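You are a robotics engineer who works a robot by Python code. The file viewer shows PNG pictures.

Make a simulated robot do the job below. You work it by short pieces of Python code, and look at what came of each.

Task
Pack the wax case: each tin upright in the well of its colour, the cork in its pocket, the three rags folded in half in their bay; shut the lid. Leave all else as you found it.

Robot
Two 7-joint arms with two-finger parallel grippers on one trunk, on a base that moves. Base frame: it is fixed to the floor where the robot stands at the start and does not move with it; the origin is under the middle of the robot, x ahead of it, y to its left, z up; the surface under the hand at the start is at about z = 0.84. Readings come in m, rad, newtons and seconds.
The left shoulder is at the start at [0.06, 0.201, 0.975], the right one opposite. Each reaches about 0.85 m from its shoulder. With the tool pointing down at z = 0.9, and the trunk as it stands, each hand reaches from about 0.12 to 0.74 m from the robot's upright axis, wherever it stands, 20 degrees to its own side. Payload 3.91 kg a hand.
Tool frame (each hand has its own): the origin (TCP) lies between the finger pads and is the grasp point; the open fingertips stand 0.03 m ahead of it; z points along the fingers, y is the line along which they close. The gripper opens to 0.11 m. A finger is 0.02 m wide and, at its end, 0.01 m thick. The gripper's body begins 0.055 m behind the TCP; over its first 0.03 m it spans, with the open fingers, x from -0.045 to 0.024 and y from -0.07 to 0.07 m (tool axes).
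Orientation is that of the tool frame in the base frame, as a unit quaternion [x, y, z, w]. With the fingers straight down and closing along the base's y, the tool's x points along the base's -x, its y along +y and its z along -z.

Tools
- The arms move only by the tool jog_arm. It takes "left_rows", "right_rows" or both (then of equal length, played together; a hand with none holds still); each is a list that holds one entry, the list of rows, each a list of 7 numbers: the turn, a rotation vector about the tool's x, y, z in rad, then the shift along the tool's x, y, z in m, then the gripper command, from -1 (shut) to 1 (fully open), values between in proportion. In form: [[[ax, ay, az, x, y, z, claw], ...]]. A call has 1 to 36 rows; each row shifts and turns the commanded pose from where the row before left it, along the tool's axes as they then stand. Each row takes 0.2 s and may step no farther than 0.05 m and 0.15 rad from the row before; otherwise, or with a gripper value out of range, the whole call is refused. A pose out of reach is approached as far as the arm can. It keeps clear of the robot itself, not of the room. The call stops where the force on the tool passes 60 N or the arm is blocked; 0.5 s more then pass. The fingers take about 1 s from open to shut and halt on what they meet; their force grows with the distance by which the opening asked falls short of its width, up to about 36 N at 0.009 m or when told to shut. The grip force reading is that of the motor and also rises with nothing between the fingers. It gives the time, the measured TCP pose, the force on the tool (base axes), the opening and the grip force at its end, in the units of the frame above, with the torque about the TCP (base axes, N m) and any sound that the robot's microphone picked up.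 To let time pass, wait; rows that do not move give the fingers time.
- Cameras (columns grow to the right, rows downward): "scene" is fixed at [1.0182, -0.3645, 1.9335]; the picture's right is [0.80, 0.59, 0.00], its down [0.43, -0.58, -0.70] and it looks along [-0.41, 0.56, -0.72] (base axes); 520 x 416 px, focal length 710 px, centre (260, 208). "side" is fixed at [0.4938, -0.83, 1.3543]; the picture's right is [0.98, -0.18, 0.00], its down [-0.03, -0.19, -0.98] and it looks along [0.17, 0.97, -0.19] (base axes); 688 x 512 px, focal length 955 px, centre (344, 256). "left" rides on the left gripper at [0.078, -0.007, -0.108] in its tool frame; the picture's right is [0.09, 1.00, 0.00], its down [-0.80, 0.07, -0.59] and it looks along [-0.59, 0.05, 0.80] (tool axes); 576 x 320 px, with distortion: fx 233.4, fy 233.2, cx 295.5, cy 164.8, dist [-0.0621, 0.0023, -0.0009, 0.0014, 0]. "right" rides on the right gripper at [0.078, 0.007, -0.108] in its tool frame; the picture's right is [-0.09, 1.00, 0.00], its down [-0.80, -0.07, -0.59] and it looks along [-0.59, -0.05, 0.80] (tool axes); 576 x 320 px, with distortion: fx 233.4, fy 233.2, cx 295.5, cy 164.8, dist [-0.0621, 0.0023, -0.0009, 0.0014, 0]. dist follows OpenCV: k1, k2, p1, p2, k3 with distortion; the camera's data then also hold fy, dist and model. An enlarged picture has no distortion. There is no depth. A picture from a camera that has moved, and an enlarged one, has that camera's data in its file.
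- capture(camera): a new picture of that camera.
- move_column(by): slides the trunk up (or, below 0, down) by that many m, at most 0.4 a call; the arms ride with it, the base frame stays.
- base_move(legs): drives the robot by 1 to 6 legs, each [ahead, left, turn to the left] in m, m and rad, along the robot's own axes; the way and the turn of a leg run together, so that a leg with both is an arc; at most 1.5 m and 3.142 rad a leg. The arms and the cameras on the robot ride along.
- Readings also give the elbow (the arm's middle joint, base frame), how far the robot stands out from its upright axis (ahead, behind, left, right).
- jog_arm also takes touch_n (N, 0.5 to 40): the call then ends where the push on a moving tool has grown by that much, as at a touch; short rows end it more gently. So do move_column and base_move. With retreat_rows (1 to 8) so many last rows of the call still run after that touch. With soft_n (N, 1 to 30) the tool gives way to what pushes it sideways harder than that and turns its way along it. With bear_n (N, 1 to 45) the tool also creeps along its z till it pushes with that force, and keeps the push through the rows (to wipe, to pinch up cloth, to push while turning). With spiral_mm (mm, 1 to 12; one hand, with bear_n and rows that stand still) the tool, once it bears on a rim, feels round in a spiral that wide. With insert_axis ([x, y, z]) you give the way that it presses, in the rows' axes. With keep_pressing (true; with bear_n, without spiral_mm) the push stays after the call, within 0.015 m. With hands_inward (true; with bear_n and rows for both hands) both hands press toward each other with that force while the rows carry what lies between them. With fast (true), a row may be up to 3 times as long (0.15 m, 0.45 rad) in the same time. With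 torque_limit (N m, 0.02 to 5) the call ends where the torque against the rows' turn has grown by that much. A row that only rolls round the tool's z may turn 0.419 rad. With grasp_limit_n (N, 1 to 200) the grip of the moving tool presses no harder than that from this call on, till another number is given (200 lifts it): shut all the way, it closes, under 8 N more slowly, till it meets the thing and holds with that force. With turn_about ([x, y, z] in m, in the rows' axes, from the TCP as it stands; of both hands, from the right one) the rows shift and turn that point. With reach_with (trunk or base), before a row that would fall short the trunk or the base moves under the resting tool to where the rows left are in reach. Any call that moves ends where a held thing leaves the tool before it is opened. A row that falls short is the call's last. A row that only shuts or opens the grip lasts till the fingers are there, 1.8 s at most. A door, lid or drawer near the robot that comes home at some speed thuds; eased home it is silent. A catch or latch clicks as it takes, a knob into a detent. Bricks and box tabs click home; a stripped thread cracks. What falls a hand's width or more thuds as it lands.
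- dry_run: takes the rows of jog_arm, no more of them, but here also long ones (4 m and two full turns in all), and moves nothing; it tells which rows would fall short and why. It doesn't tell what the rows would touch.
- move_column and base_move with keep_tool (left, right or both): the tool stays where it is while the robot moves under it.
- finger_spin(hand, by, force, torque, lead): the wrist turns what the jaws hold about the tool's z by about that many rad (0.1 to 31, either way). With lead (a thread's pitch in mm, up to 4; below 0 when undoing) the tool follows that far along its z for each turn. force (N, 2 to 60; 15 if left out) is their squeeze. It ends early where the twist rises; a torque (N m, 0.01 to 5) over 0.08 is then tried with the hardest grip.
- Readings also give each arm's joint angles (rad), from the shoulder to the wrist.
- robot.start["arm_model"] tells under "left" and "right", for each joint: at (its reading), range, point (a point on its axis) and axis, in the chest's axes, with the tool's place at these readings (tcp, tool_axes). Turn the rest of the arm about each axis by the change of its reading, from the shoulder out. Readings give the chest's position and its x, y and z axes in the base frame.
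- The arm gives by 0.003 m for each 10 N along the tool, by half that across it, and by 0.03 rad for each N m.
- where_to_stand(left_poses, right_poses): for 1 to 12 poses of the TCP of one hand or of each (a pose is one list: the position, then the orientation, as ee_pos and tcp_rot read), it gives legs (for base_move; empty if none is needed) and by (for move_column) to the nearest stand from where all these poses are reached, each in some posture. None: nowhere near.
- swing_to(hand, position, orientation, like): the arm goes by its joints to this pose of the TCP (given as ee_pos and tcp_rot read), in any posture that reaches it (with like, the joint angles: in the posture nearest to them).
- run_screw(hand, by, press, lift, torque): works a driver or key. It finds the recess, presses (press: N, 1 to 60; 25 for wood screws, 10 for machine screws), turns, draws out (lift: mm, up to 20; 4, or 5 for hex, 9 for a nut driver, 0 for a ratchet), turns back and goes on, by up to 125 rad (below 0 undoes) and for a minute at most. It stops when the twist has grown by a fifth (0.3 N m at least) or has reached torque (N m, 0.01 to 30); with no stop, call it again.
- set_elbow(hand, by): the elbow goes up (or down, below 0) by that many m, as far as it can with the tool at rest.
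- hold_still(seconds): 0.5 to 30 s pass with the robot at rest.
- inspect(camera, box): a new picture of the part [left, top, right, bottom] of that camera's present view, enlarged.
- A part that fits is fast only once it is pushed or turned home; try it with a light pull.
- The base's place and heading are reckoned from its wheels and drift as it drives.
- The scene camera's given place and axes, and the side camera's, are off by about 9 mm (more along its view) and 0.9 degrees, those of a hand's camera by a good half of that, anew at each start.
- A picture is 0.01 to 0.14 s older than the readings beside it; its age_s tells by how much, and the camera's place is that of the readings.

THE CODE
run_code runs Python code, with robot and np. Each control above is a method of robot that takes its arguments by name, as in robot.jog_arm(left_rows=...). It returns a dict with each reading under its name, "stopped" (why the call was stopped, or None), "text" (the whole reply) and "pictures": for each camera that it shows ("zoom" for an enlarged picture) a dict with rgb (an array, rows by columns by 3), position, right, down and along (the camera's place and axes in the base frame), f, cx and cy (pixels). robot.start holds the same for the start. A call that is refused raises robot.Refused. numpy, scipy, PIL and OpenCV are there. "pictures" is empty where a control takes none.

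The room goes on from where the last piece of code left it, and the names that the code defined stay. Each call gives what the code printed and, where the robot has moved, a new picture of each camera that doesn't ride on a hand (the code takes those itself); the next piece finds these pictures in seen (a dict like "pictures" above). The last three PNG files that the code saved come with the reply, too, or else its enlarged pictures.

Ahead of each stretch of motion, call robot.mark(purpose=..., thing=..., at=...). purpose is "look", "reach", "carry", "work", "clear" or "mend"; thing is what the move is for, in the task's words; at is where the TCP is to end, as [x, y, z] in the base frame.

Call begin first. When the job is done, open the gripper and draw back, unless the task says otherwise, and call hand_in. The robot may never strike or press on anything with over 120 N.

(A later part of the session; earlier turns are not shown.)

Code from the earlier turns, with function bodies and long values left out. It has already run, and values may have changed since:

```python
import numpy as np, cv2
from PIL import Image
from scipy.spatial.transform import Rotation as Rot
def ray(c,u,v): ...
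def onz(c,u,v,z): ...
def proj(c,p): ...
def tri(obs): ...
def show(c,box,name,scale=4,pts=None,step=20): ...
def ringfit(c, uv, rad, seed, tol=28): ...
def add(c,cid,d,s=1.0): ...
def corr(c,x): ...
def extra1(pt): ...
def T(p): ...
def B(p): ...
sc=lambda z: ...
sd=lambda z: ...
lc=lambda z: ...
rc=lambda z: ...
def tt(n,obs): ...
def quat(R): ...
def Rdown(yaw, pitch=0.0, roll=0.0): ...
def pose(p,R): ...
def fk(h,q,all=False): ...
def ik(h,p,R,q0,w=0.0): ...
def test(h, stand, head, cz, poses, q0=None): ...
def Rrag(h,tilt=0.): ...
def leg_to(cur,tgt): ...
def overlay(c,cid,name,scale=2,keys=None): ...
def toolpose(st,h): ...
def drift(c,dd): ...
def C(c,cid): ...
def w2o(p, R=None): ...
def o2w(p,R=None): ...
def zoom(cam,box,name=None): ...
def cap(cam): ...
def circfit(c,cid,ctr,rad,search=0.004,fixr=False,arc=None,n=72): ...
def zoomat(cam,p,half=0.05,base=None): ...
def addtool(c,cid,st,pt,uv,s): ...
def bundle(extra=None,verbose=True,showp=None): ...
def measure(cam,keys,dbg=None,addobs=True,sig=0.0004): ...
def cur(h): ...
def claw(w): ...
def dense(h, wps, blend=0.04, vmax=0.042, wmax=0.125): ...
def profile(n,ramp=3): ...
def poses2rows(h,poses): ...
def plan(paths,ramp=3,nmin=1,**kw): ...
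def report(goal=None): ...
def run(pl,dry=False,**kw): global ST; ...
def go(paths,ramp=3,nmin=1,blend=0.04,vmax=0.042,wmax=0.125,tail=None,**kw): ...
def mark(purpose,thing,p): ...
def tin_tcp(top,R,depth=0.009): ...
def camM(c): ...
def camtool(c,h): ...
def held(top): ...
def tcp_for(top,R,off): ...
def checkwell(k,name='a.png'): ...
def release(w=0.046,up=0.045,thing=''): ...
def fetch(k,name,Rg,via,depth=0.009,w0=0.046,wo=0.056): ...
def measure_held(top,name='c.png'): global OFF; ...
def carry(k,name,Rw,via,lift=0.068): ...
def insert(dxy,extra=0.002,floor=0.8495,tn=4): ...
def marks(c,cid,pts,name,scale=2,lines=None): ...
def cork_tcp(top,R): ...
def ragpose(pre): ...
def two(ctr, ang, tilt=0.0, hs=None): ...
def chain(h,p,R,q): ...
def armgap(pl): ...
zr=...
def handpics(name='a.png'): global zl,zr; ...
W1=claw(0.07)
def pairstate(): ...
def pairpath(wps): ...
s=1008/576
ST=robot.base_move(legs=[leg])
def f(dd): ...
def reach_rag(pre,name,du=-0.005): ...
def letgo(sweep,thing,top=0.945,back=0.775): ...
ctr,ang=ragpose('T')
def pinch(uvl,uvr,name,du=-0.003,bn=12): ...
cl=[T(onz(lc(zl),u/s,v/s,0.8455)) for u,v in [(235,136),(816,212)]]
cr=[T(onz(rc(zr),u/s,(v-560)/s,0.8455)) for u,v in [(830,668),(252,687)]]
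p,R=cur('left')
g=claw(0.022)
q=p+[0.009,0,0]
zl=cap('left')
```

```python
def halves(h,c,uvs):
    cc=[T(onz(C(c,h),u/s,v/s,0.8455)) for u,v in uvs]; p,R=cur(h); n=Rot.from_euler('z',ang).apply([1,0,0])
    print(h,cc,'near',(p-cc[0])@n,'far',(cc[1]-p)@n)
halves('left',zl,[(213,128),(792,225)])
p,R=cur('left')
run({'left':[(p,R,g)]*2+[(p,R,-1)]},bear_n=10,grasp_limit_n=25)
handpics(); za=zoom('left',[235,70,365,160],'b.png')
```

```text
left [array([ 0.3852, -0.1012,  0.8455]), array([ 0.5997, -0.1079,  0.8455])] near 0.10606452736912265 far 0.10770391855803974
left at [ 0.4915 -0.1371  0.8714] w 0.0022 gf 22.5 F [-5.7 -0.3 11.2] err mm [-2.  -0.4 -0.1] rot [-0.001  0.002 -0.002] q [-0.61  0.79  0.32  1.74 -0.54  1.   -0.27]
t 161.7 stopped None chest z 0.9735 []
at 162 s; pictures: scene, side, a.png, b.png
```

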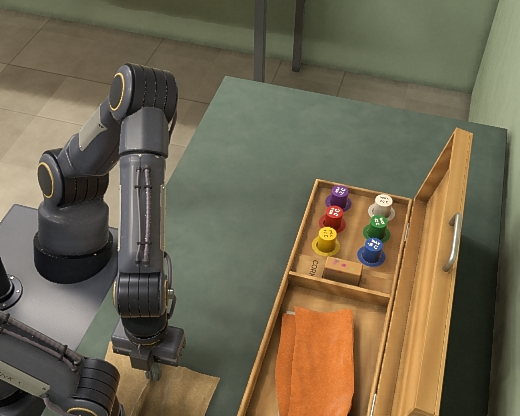

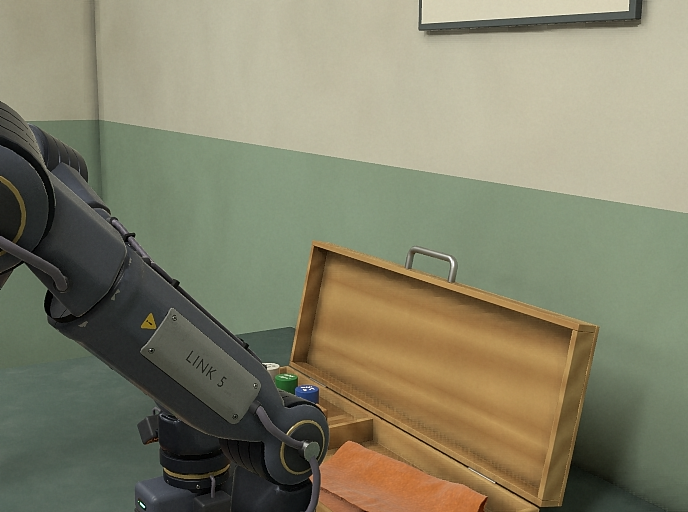

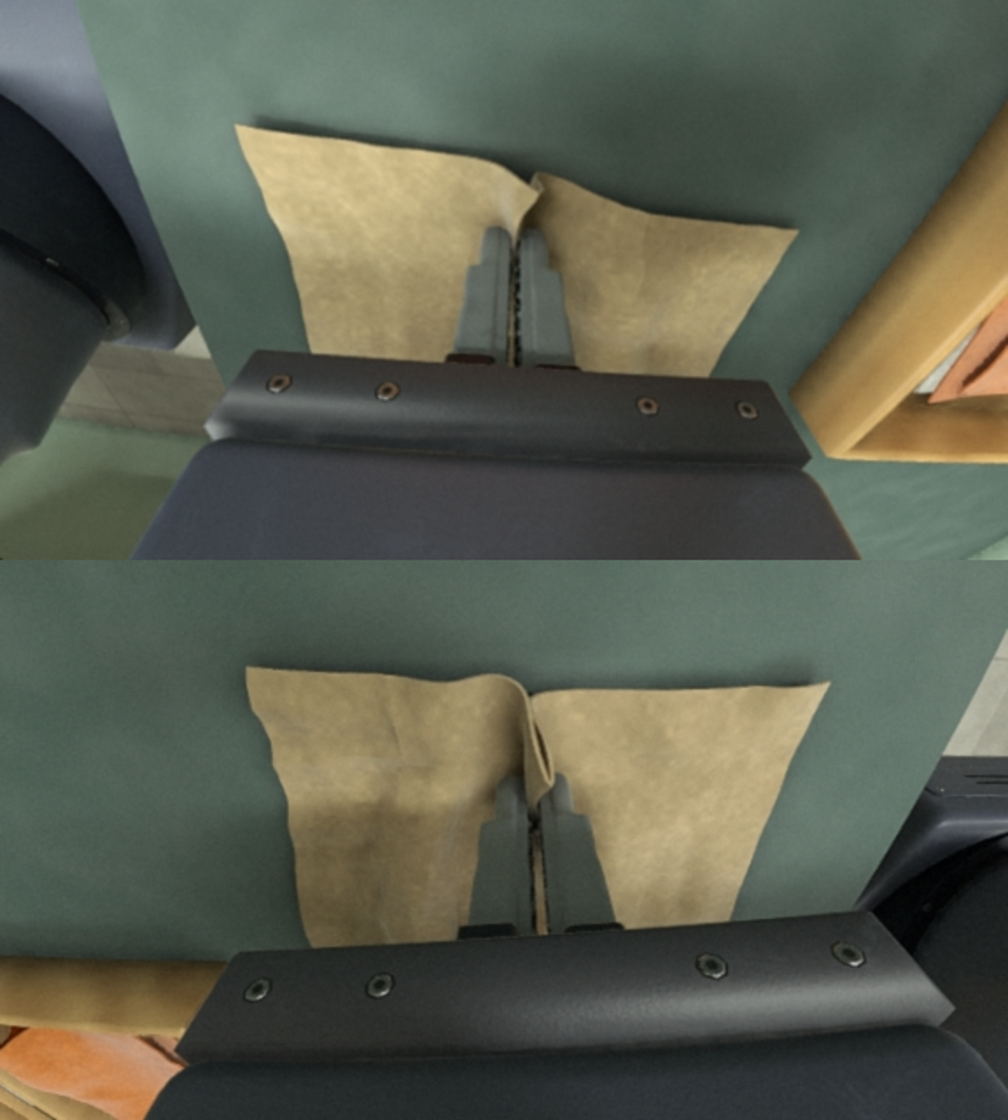

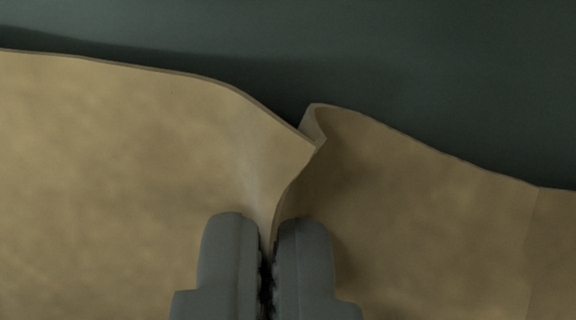

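```python
halves('left',zl,[(235,124),(798,230)]); halves('right',zr,[(831,122),(246,107)]); print(cur('left')[0],cur('right')[0])
zoom('scene',[85,330,225,416],'c.png');
```

```text
left [array([ 0.3913, -0.0992,  0.8455]), array([ 0.6009, -0.11  ,  0.8455])] near 0.09788036967999664 far 0.1107546523612017
right [array([ 0.3978, -0.3476,  0.8455]), array([ 0.5762, -0.3576,  0.8455])] near 0.0953932277490844 far 0.08212630255411606
[ 0.4915 -0.1371  0.8714] [ 0.491  -0.3066  0.8714]
at 162 s; pictures: c.png
```

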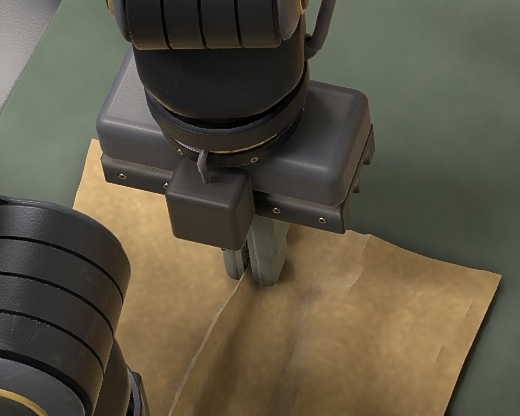

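```python
p,R=cur('left'); g=claw(0.036); q=p+[-0.008,0,0.030]
mark('mend','tan rag',p)
run({'left':[(p+[0,0,0.008],R,-1),(p+[-0.003,0,0.02],R,-1),(q,R,-1),(q,R,g),(q+[0.004,0,-0.003],R,g),(q+[0.006,0,-0.008],R,g)]})
handpics(); za=zoom('left',[215,50,385,170],'b.png'); zoom('scene',[85,330,225,416],'c.png');
```

```text
left at [ 0.4913 -0.137   0.8892] w 0.0363 gf 0.0 F [-0.2  0.2  0.1] err mm [ 1.8  0.1 -4.2] rot [ 0.001 -0.004  0.   ] q [-0.61  0.76  0.33  1.72 -0.52  1.04 -0.28]
t 163.7 stopped None chest z 0.9734 []
at 164 s; pictures: scene, side, a.png, b.png, c.png
```

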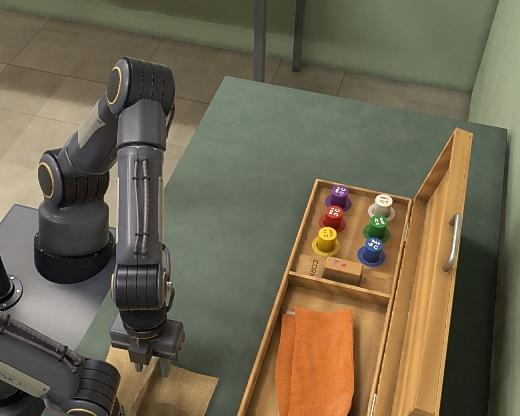

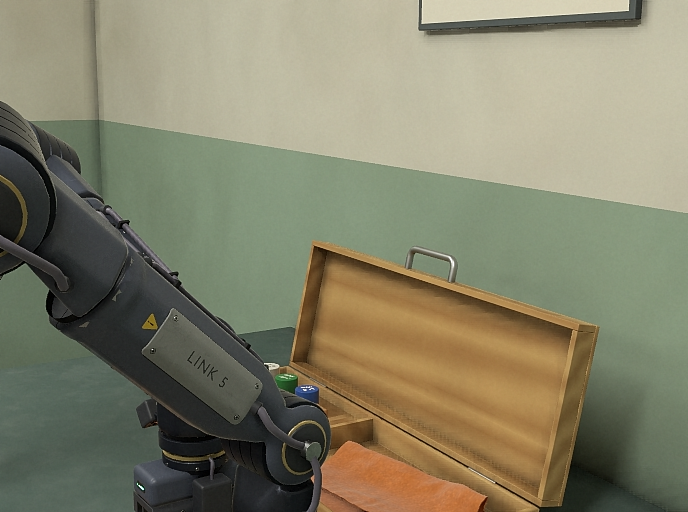

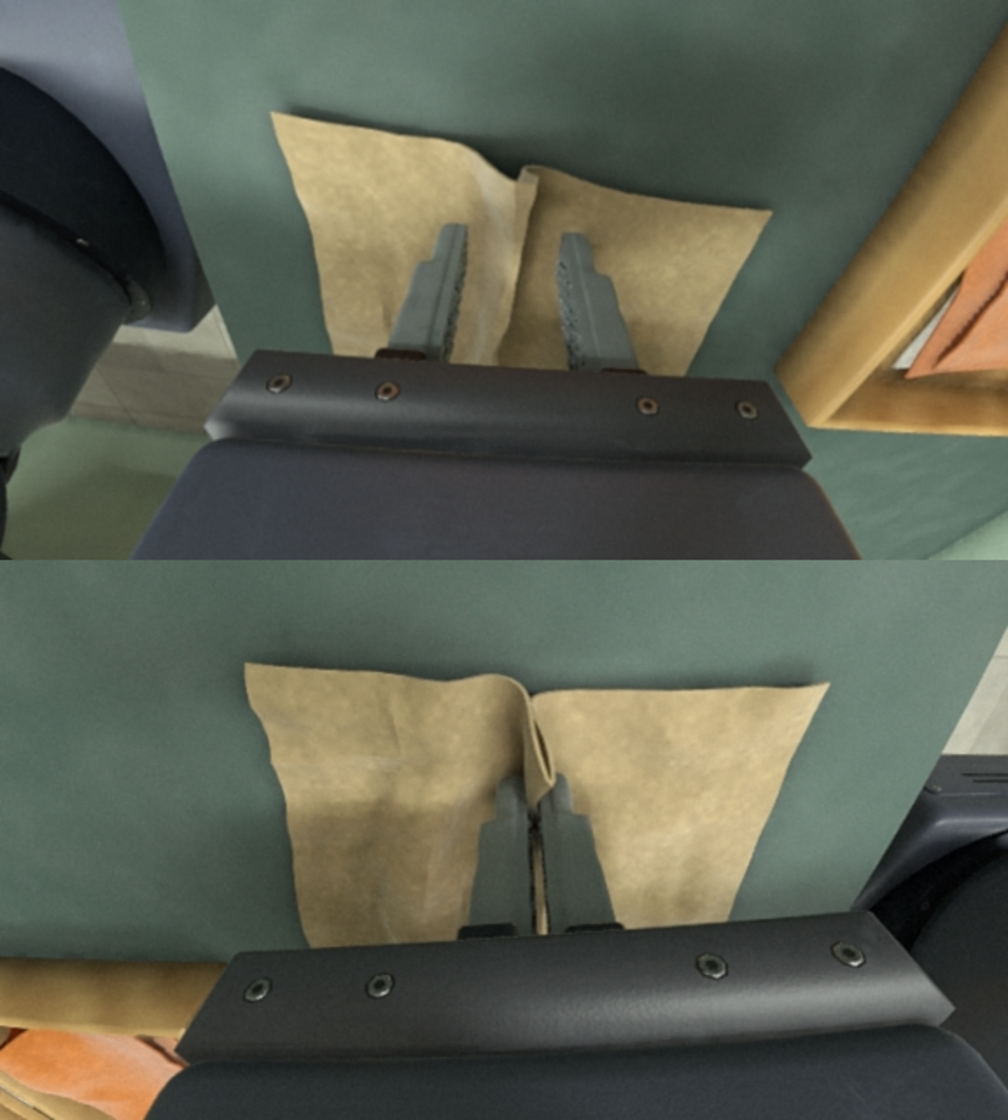

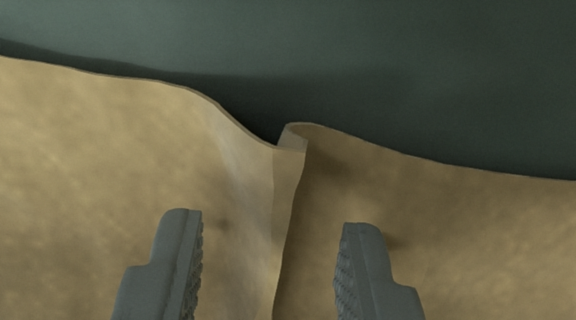

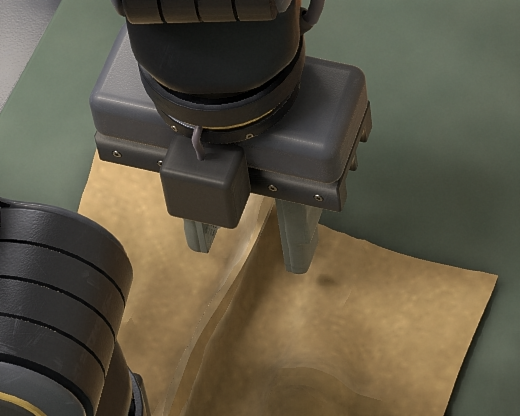

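```python
halves('left',zl,[(271,111),(773,211)])
zc=zoom('scene',[85,330,225,416])
for n,uv,z in [('near base',(180,85),0.8455),('crest edge',(305,153),0.866),('far base',(290,124),0.8455),('crest',(292,215),0.866),('crest',(273,318),0.866)]: print(n,T(onz(lc(za),*uv,z)))
for z in (0.86,0.866,0.872): print(z,[T(onz(sc(zc),*uv,z)) for uv in [(270,215),(240,270),(205,340)]])
print(cur('left')[0])
```

```text
left [array([ 0.3953, -0.0987,  0.8455]), array([ 0.6004, -0.1106,  0.8455])] near 0.09361486825121251 far 0.11046116700458819
near base [ 0.4638 -0.1015  0.8455]
crest edge [ 0.4959 -0.1065  0.866 ]
far base [ 0.4929 -0.1075  0.8455]
crest [ 0.4955 -0.1231  0.866 ]
crest [ 0.4953 -0.1563  0.866 ]
0.86 [array([ 0.4918, -0.1222,  0.86  ]), array([ 0.4894, -0.1531,  0.86  ]), array([ 0.4878, -0.1905,  0.86  ])]
0.866 [array([ 0.4936, -0.1255,  0.866 ]), array([ 0.4912, -0.1562,  0.866 ]), array([ 0.4897, -0.1934,  0.866 ])]
0.872 [array([ 0.4954, -0.1288,  0.872 ]), array([ 0.4931, -0.1593,  0.872 ]), array([ 0.4916, -0.1963,  0.872 ])]
[ 0.4913 -0.137   0.8892]
at 164 s; pictures: 334_zoom.png
```

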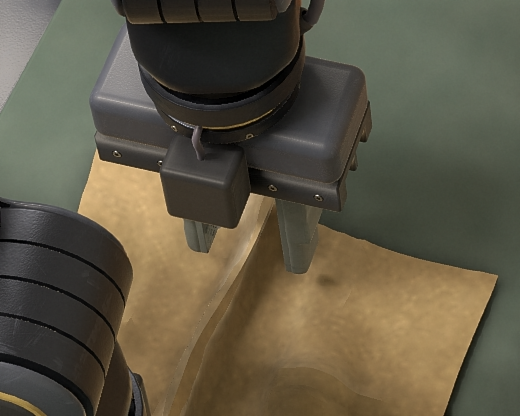

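```python
pL,RL=cur('left'); pR,RR=cur('right'); g=claw(0.023); q=np.array([0.4905,-0.137,0.877]); gR=claw(0.052)
mark('mend','tan rag',q)
run({'left':[(q+[0,0,0.012],RL,g),(q+[0,0,0.008],RL,g),(q+[0,0,0.003],RL,g),(q,RL,g),(q,RL,g)],
     'right':[(pR+[0,0,0.002],RR,claw(w)) for w in (0.016,0.028,0.040,0.052,0.052)]})
p,R=cur('left')
run({'left':[(p,R,g)]*3+[(p,R,-1)]},bear_n=8,grasp_limit_n=25)
handpics(); za=zoom('left',[235,70,365,160],'b.png'); zb=zoom('right',[215,50,385,170],'c.png')
```

```text
left at [ 0.4911 -0.1364  0.8773] w 0.0232 gf 0.0 F [-0.2  0.2 -0.1] err mm [0.6 0.6 0.3] rot [ 0.     0.003 -0.   ] q [-0.61  0.77  0.32  1.74 -0.53  1.01 -0.27]
right at [ 0.4932 -0.307   0.8714] w 0.0516 gf 0.1 F [3.4 2.2 6.7] err mm [ 2.  -0.3 -2. ] rot [-0.001  0.002  0.   ] q [-0.2   0.17 -0.31  2.17 -0.42  0.82 -1.46]
t 164.8 stopped None chest z 0.9734 []
left at [ 0.4899 -0.1374  0.8715] w 0.0022 gf 36.1 F [-2.7  0.6 10. ] err mm [-1.2 -1.  -5.8] rot [0.002 0.001 0.003] q [-0.62  0.78  0.32  1.74 -0.53  1.   -0.26]
t 167.1 stopped None chest z 0.9735 []
at 167 s; pictures: scene, side, a.png, b.png, c.png
```

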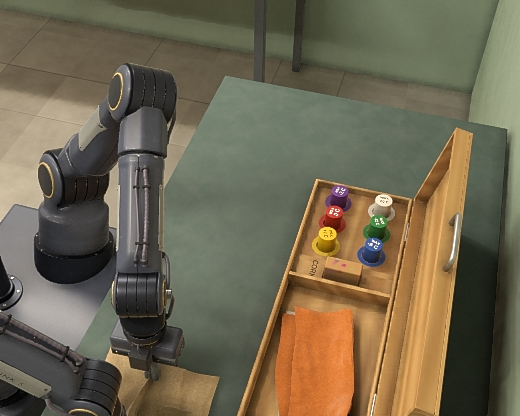

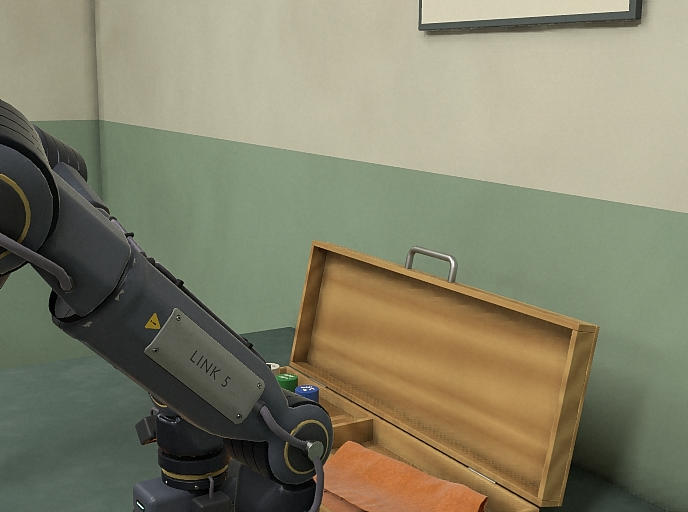

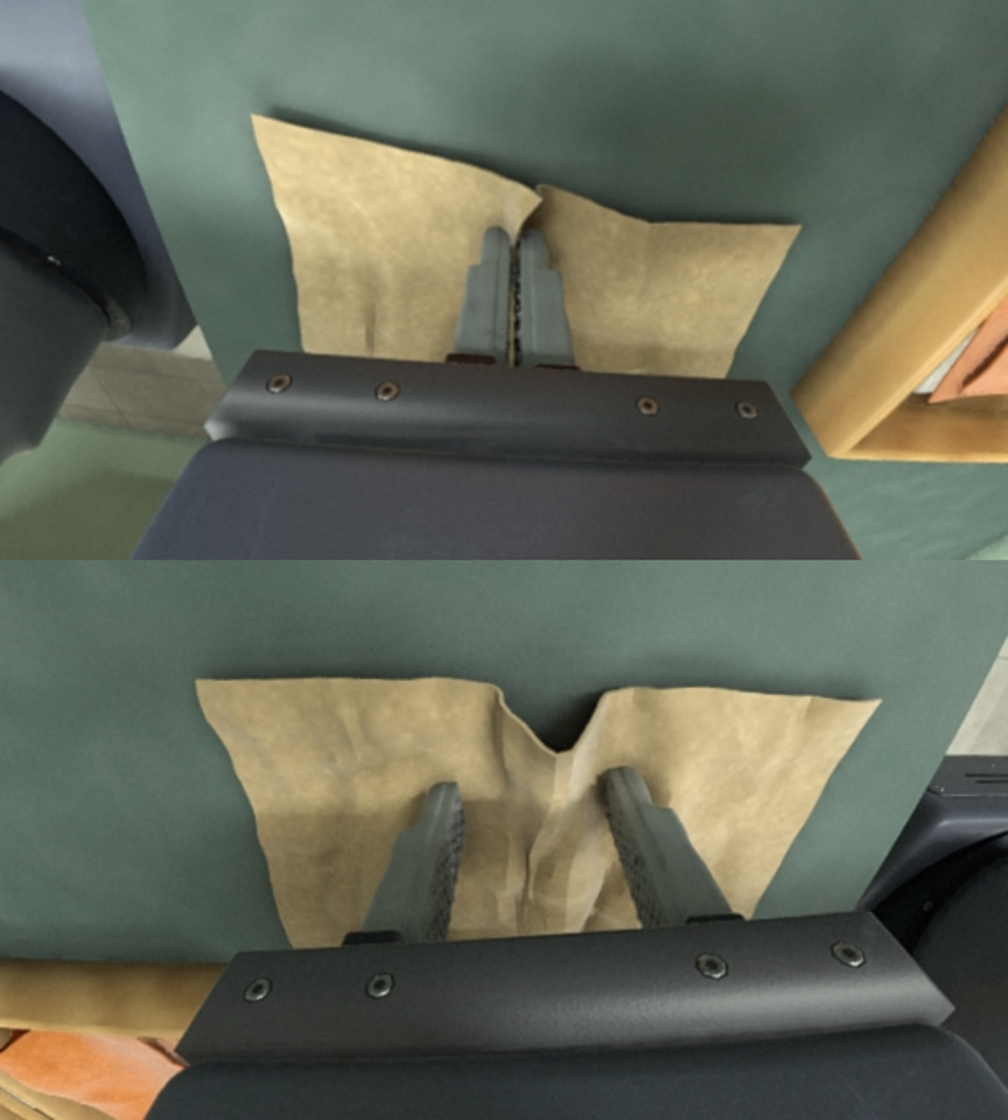

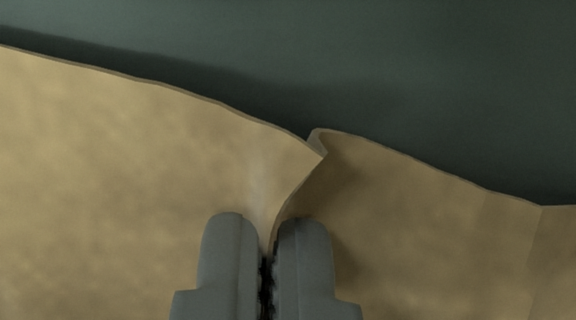

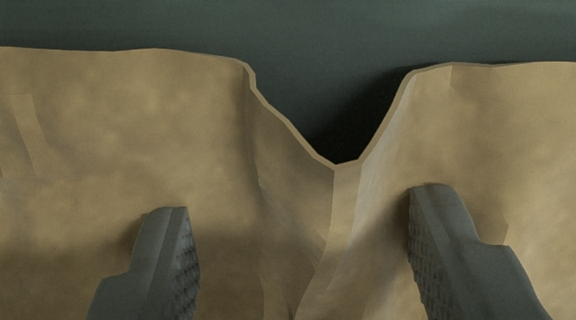

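```python
halves('left',zl,[(251,113),(802,225)]); halves('right',zr,[(882,139),(196,120)])
for n,uv,z in [('near base',(412,68),0.8455),('far base',(246,62),0.8455),('crest',(345,165),0.87),('crest',(345,165),0.88),('crest in',(335,250),0.868),('far base in',(258,185),0.8455),('far base in',(265,300),0.8455)]: print(n,T(onz(rc(zb),*uv,z)))
print(cur('right')[0],ST['right_width'])
zoom('scene',[60,330,225,416],'c.png');
```

```text
left [array([ 0.396 , -0.0957,  0.8455]), array([ 0.5998, -0.1078,  0.8455])] near 0.09132132102617269 far 0.1114253333209687
right [array([ 0.3798, -0.3426,  0.8455]), array([ 0.596 , -0.3555,  0.8455])] near 0.11515977428213471 far 0.09992106941844066
near base [ 0.4688 -0.3461  0.8455]
far base [ 0.5022 -0.3484  0.8455]
crest [ 0.4841 -0.3364  0.87  ]
crest [ 0.4852 -0.3408  0.88  ]
crest in [ 0.4854 -0.3174  0.868 ]
far base in [ 0.5012 -0.3215  0.8455]
far base in [ 0.5011 -0.2893  0.8455]
[ 0.4931 -0.307   0.8714] 0.0517
at 167 s; pictures: c.png
```

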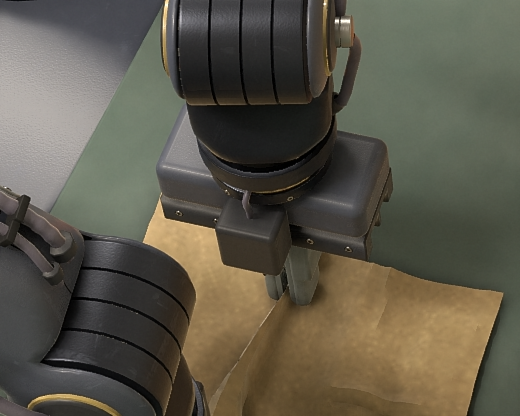

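```python
pR,RR=cur('right'); g=claw(0.036); q=np.array([0.4845,-0.307,0.877])
mark('mend','tan rag',q)
run({'right':[(pR+[0,0,0.009],RR,gR),(q+[0.004,0,0.005],RR,g),(q+[0,0,0.005],RR,g),(q+[0,0,0.002],RR,g),(q,RR,g)]})
p,R=cur('right')
run({'right':[(p,R,g)]*3+[(p,R,-1)]},bear_n=9,grasp_limit_n=25)
pL,RL=cur('left')
run({'left':[(pL+[0,0,0.001],RL,claw(w)) for w in (0.014,0.026,0.038,0.038)]})
handpics(); za=zoom('left',[215,50,385,170],'b.png'); zb=zoom('right',[235,50,365,160],'c.png')
```

```text
right at [ 0.4829 -0.3071  0.875 ] w 0.0351 gf 0.1 F [-0.2  0.8  0.4] err mm [-1.6 -0.1 -2. ] rot [-0.003  0.    -0.003] q [-0.2   0.13 -0.31  2.19 -0.43  0.83 -1.45]
t 169.1 stopped None chest z 0.9734 []
right at [ 0.483  -0.3068  0.8713] w 0.0022 gf 35.8 F [-0.6 -0.2 10.4] err mm [ 0.1  0.3 -3.7] rot [0. 0. 0.] q [-0.2   0.14 -0.31  2.2  -0.43  0.81 -1.44]
t 171.9 stopped None chest z 0.9735 []
left at [ 0.4898 -0.1375  0.8714] w 0.0372 gf 0.1 F [-3.6 -0.1  6.6] err mm [-0.1  0.  -1.1] rot [ 0.002  0.001 -0.   ] q [-0.62  0.79  0.32  1.74 -0.53  1.   -0.26]
t 173.3 stopped None chest z 0.9735 []
at 173 s; pictures: scene, side, a.png, b.png, c.png
```

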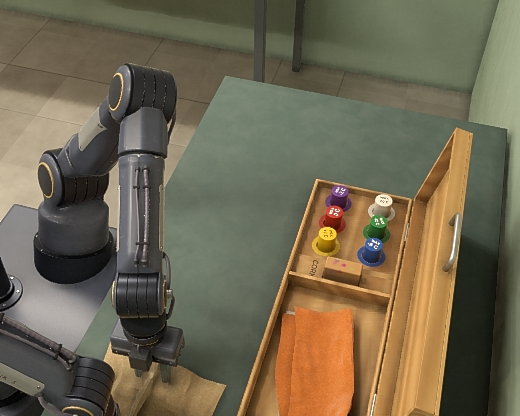

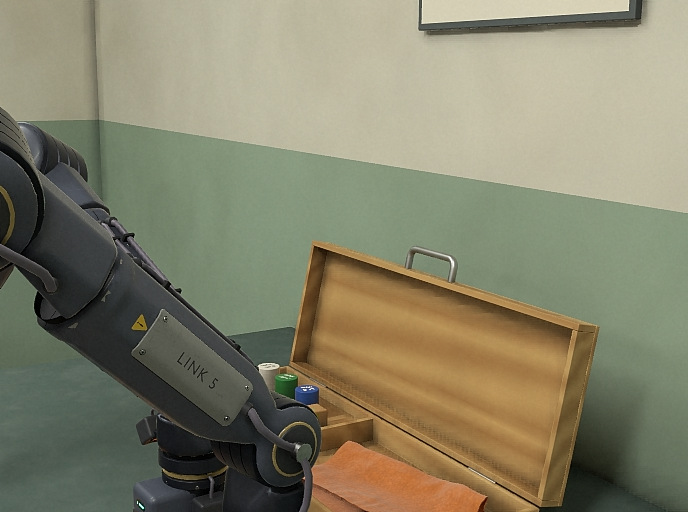

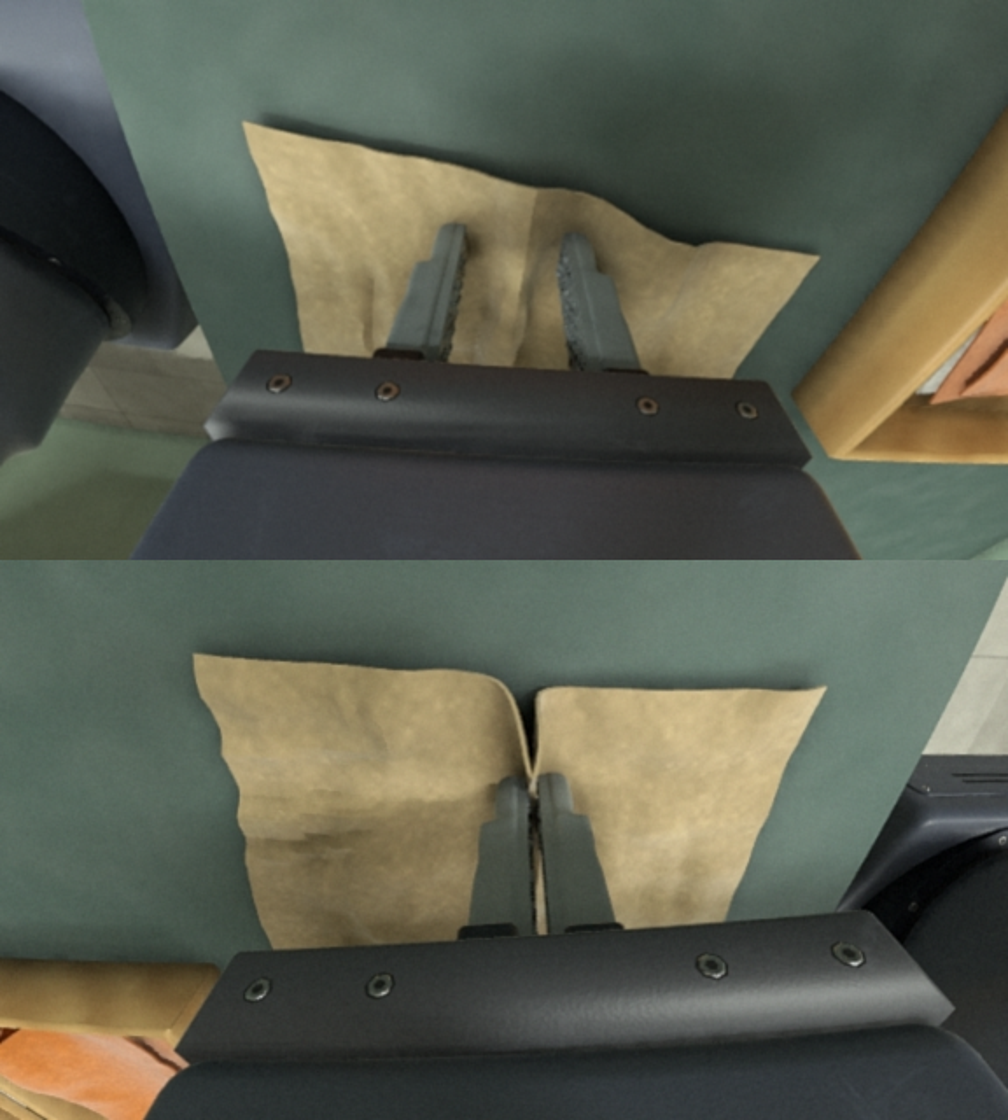

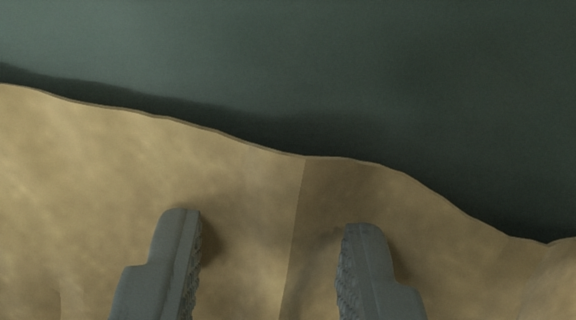

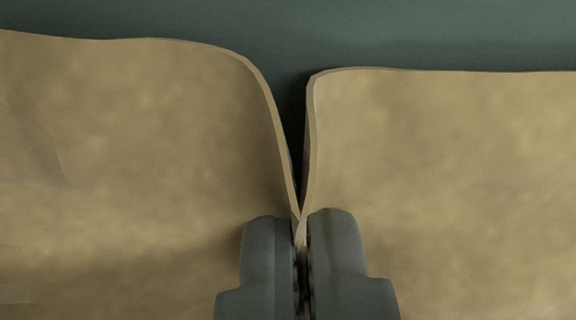

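```python
halves('left',zl,[(243,121),(820,256)]); halves('right',zr,[(827,127),(193,93)])
e=[T(onz(lc(za),*uv,z)) for uv,z in [((304,157),0.849),((292,250),0.849),((283,318),0.849)]]; print(e)
nc=T(onz(lc(zl),243/s,121/s,0.8455)); print('near corner to crease',np.linalg.norm((e[0]-nc)[:2]))
print(cur('left')[0])
zoom('scene',[85,330,235,416],'c.png'); zoom('left',[125,50,485,210],'a.png');
```

```text
left [array([ 0.3924, -0.0986,  0.8455]), array([ 0.6153, -0.1198,  0.8455])] near 0.09498731359875494 far 0.12633657806965265
right [array([ 0.3901, -0.3459,  0.8455]), array([ 0.5832, -0.3633,  0.8455])] near 0.09500694832521744 far 0.09677065753477515
[array([ 0.4938, -0.1078,  0.849 ]), array([ 0.4951, -0.1333,  0.849 ]), array([ 0.4962, -0.1557,  0.849 ])]
near corner to crease 0.10190427901753962
[ 0.4898 -0.1375  0.8714]
at 173 s; pictures: c.png, a.png
```

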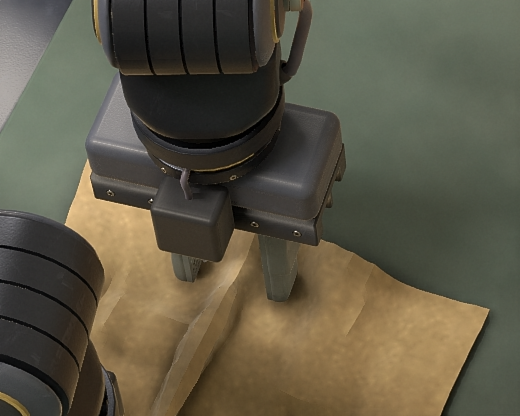

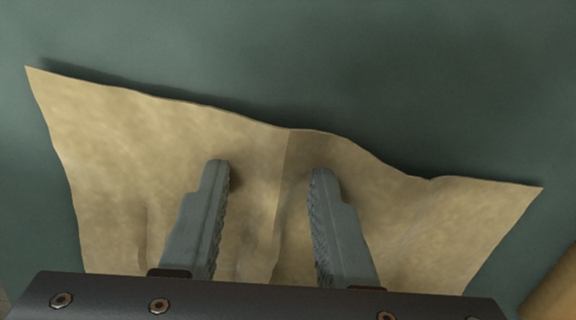

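```python
pL,RL=cur('left'); g=claw(0.033); q=np.array([0.5125,-0.137,0.876])
mark('mend','tan rag',q)
run({'left':[(pL+[0,0,0.012],RL,claw(0.038)),(np.array([0.502,-0.137,0.888]),RL,g),(q+[0,0,0.010],RL,g),(q+[0,0,0.005],RL,g),(q+[0,0,0.001],RL,g)]})
handpics(); za=zoom('left',[215,50,385,170],'b.png'); zoom('scene',[85,330,235,416],'c.png');
```

```text
left at [ 0.5138 -0.1369  0.8754] w 0.0333 gf 0.6 F [-0.6  0.2  2.4] err mm [ 1.3  0.1 -1.6] rot [-0.004  0.002  0.   ] q [-0.59  0.81  0.31  1.67 -0.53  1.04 -0.31]
t 174.6 stopped None chest z 0.9735 []
at 175 s; pictures: scene, side, a.png, b.png, c.png
```

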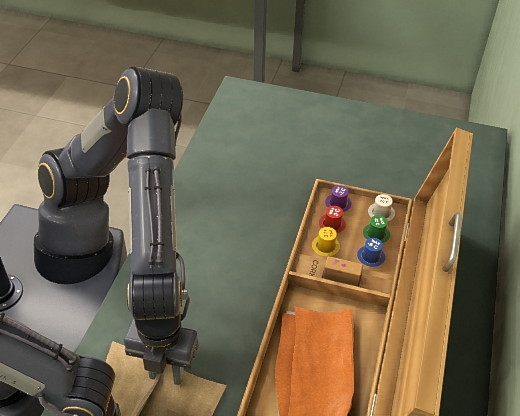

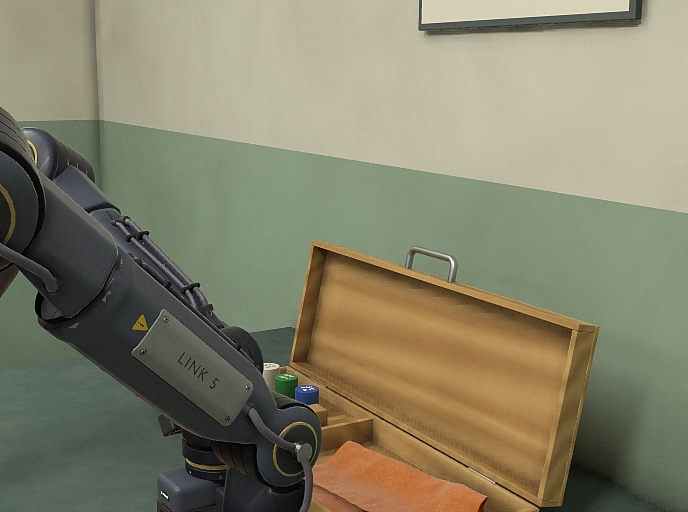

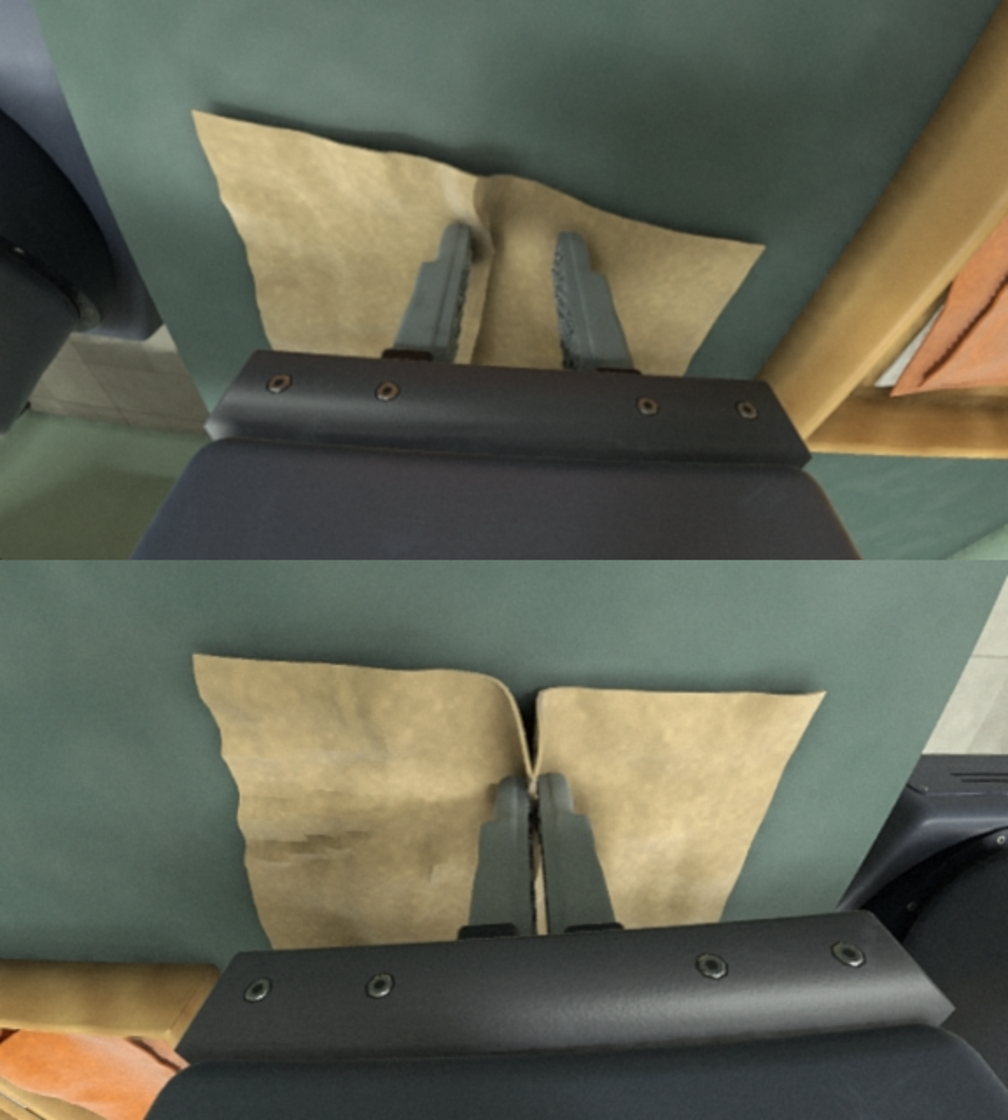

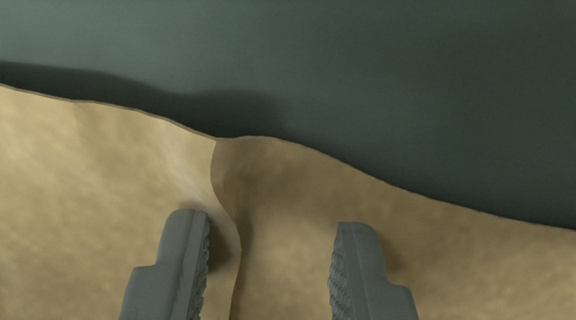

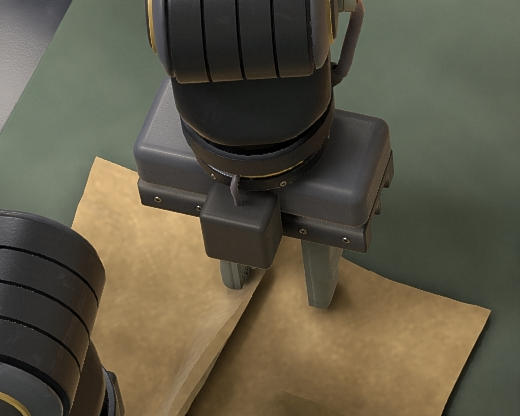

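```python
p,R=cur('left')
run({'left':[(p,R,g)]*3+[(p,R,-1)]},bear_n=10,grasp_limit_n=25)
handpics(); za=zoom('left',[215,50,385,170],'b.png'); zoom('scene',[85,330,235,416],'c.png');
```

```text
left at [ 0.5126 -0.1372  0.8723] w 0.0 gf 22.4 F [-2.   0.7 11.9] err mm [-1.2 -0.3 -3.1] rot [ 0.002 -0.003 -0.   ] q [-0.59  0.81  0.31  1.68 -0.54  1.03 -0.31]
t 177.8 stopped None chest z 0.9735 []
at 178 s; pictures: scene, side, a.png, b.png, c.png
```

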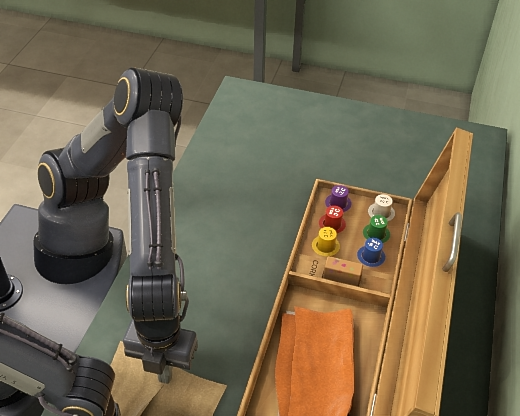

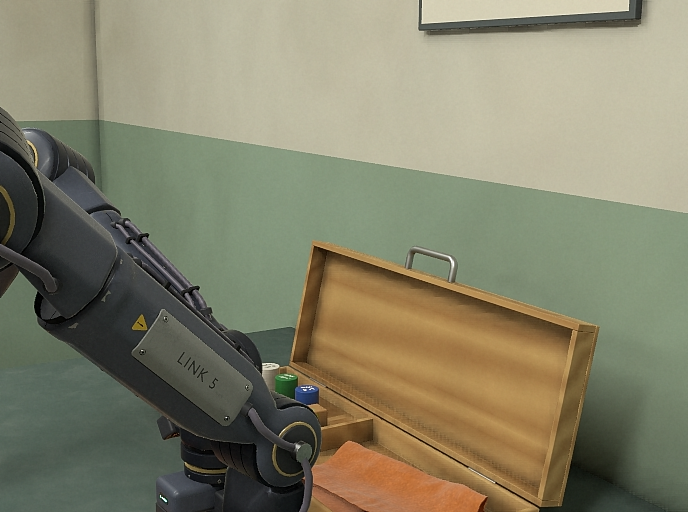

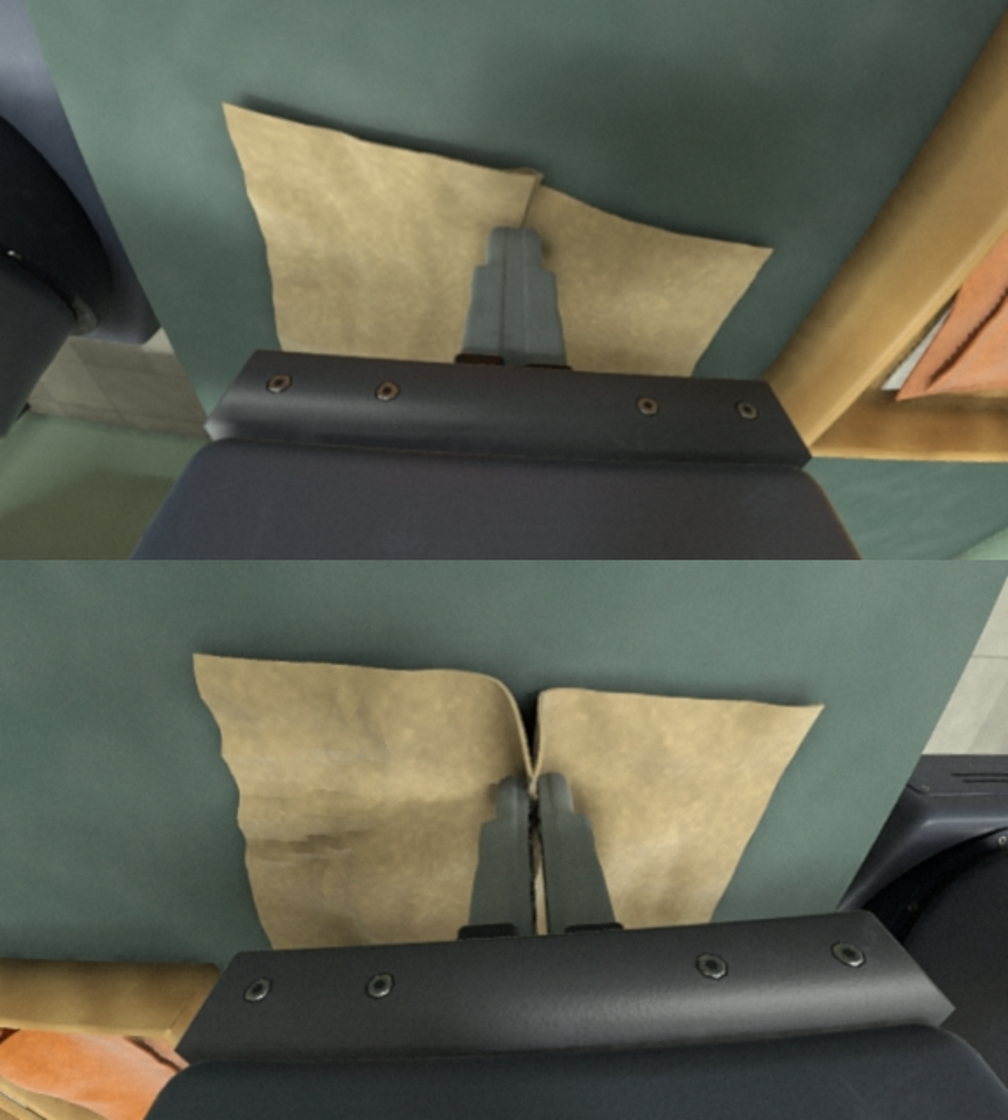

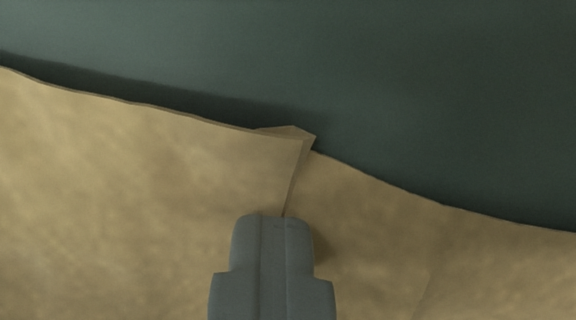

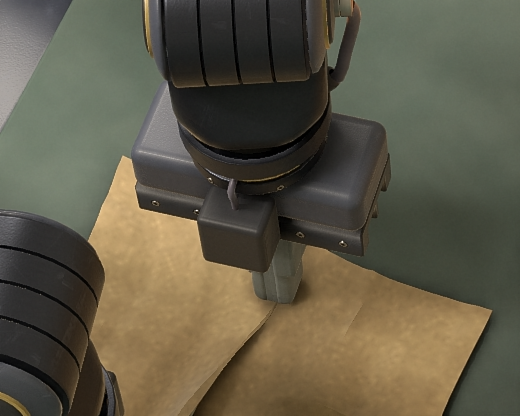

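```python
pL,RL=cur('left'); pR,RR=cur('right'); g=claw(0.06)
mark('mend','tan rag',pR+[0,0,0.075])
go({'left':[(pL+[0,0,0.02],RL,-1),(np.array([0.50,-0.137,0.93]),RL,g)],'right':[(pR+[0,0,0.02],RR,-1),(pR+[0.004,0,0.078],RR,-1)]},blend=0.01,vmax=0.016,ramp=2)
handpics(); za=zoom('left',[165,30,435,190],'b.png'); zc=zoom('scene',[85,330,235,416],'c.png');
```

```text
left at [ 0.5007 -0.1362  0.9246] w 0.0604 gf 0.1 F [-0.2  0.2 -0.2] err mm [ 0.7  0.8 -5.4] rot [-0.004  0.002 -0.001] q [-0.61  0.71  0.35  1.65 -0.48  1.15 -0.32]
right at [ 0.4868 -0.3076  0.9458] w 0.0022 gf 21.9 F [-0.3  0.7  0.3] err mm [-0.2 -0.8 -3.5] rot [ 0.     0.003 -0.   ] q [-0.25 -0.   -0.25  2.07 -0.4   1.1  -1.44]
t 180.2 stopped None chest z 0.9734 []
at 180 s; pictures: scene, side, a.png, b.png, c.png
```

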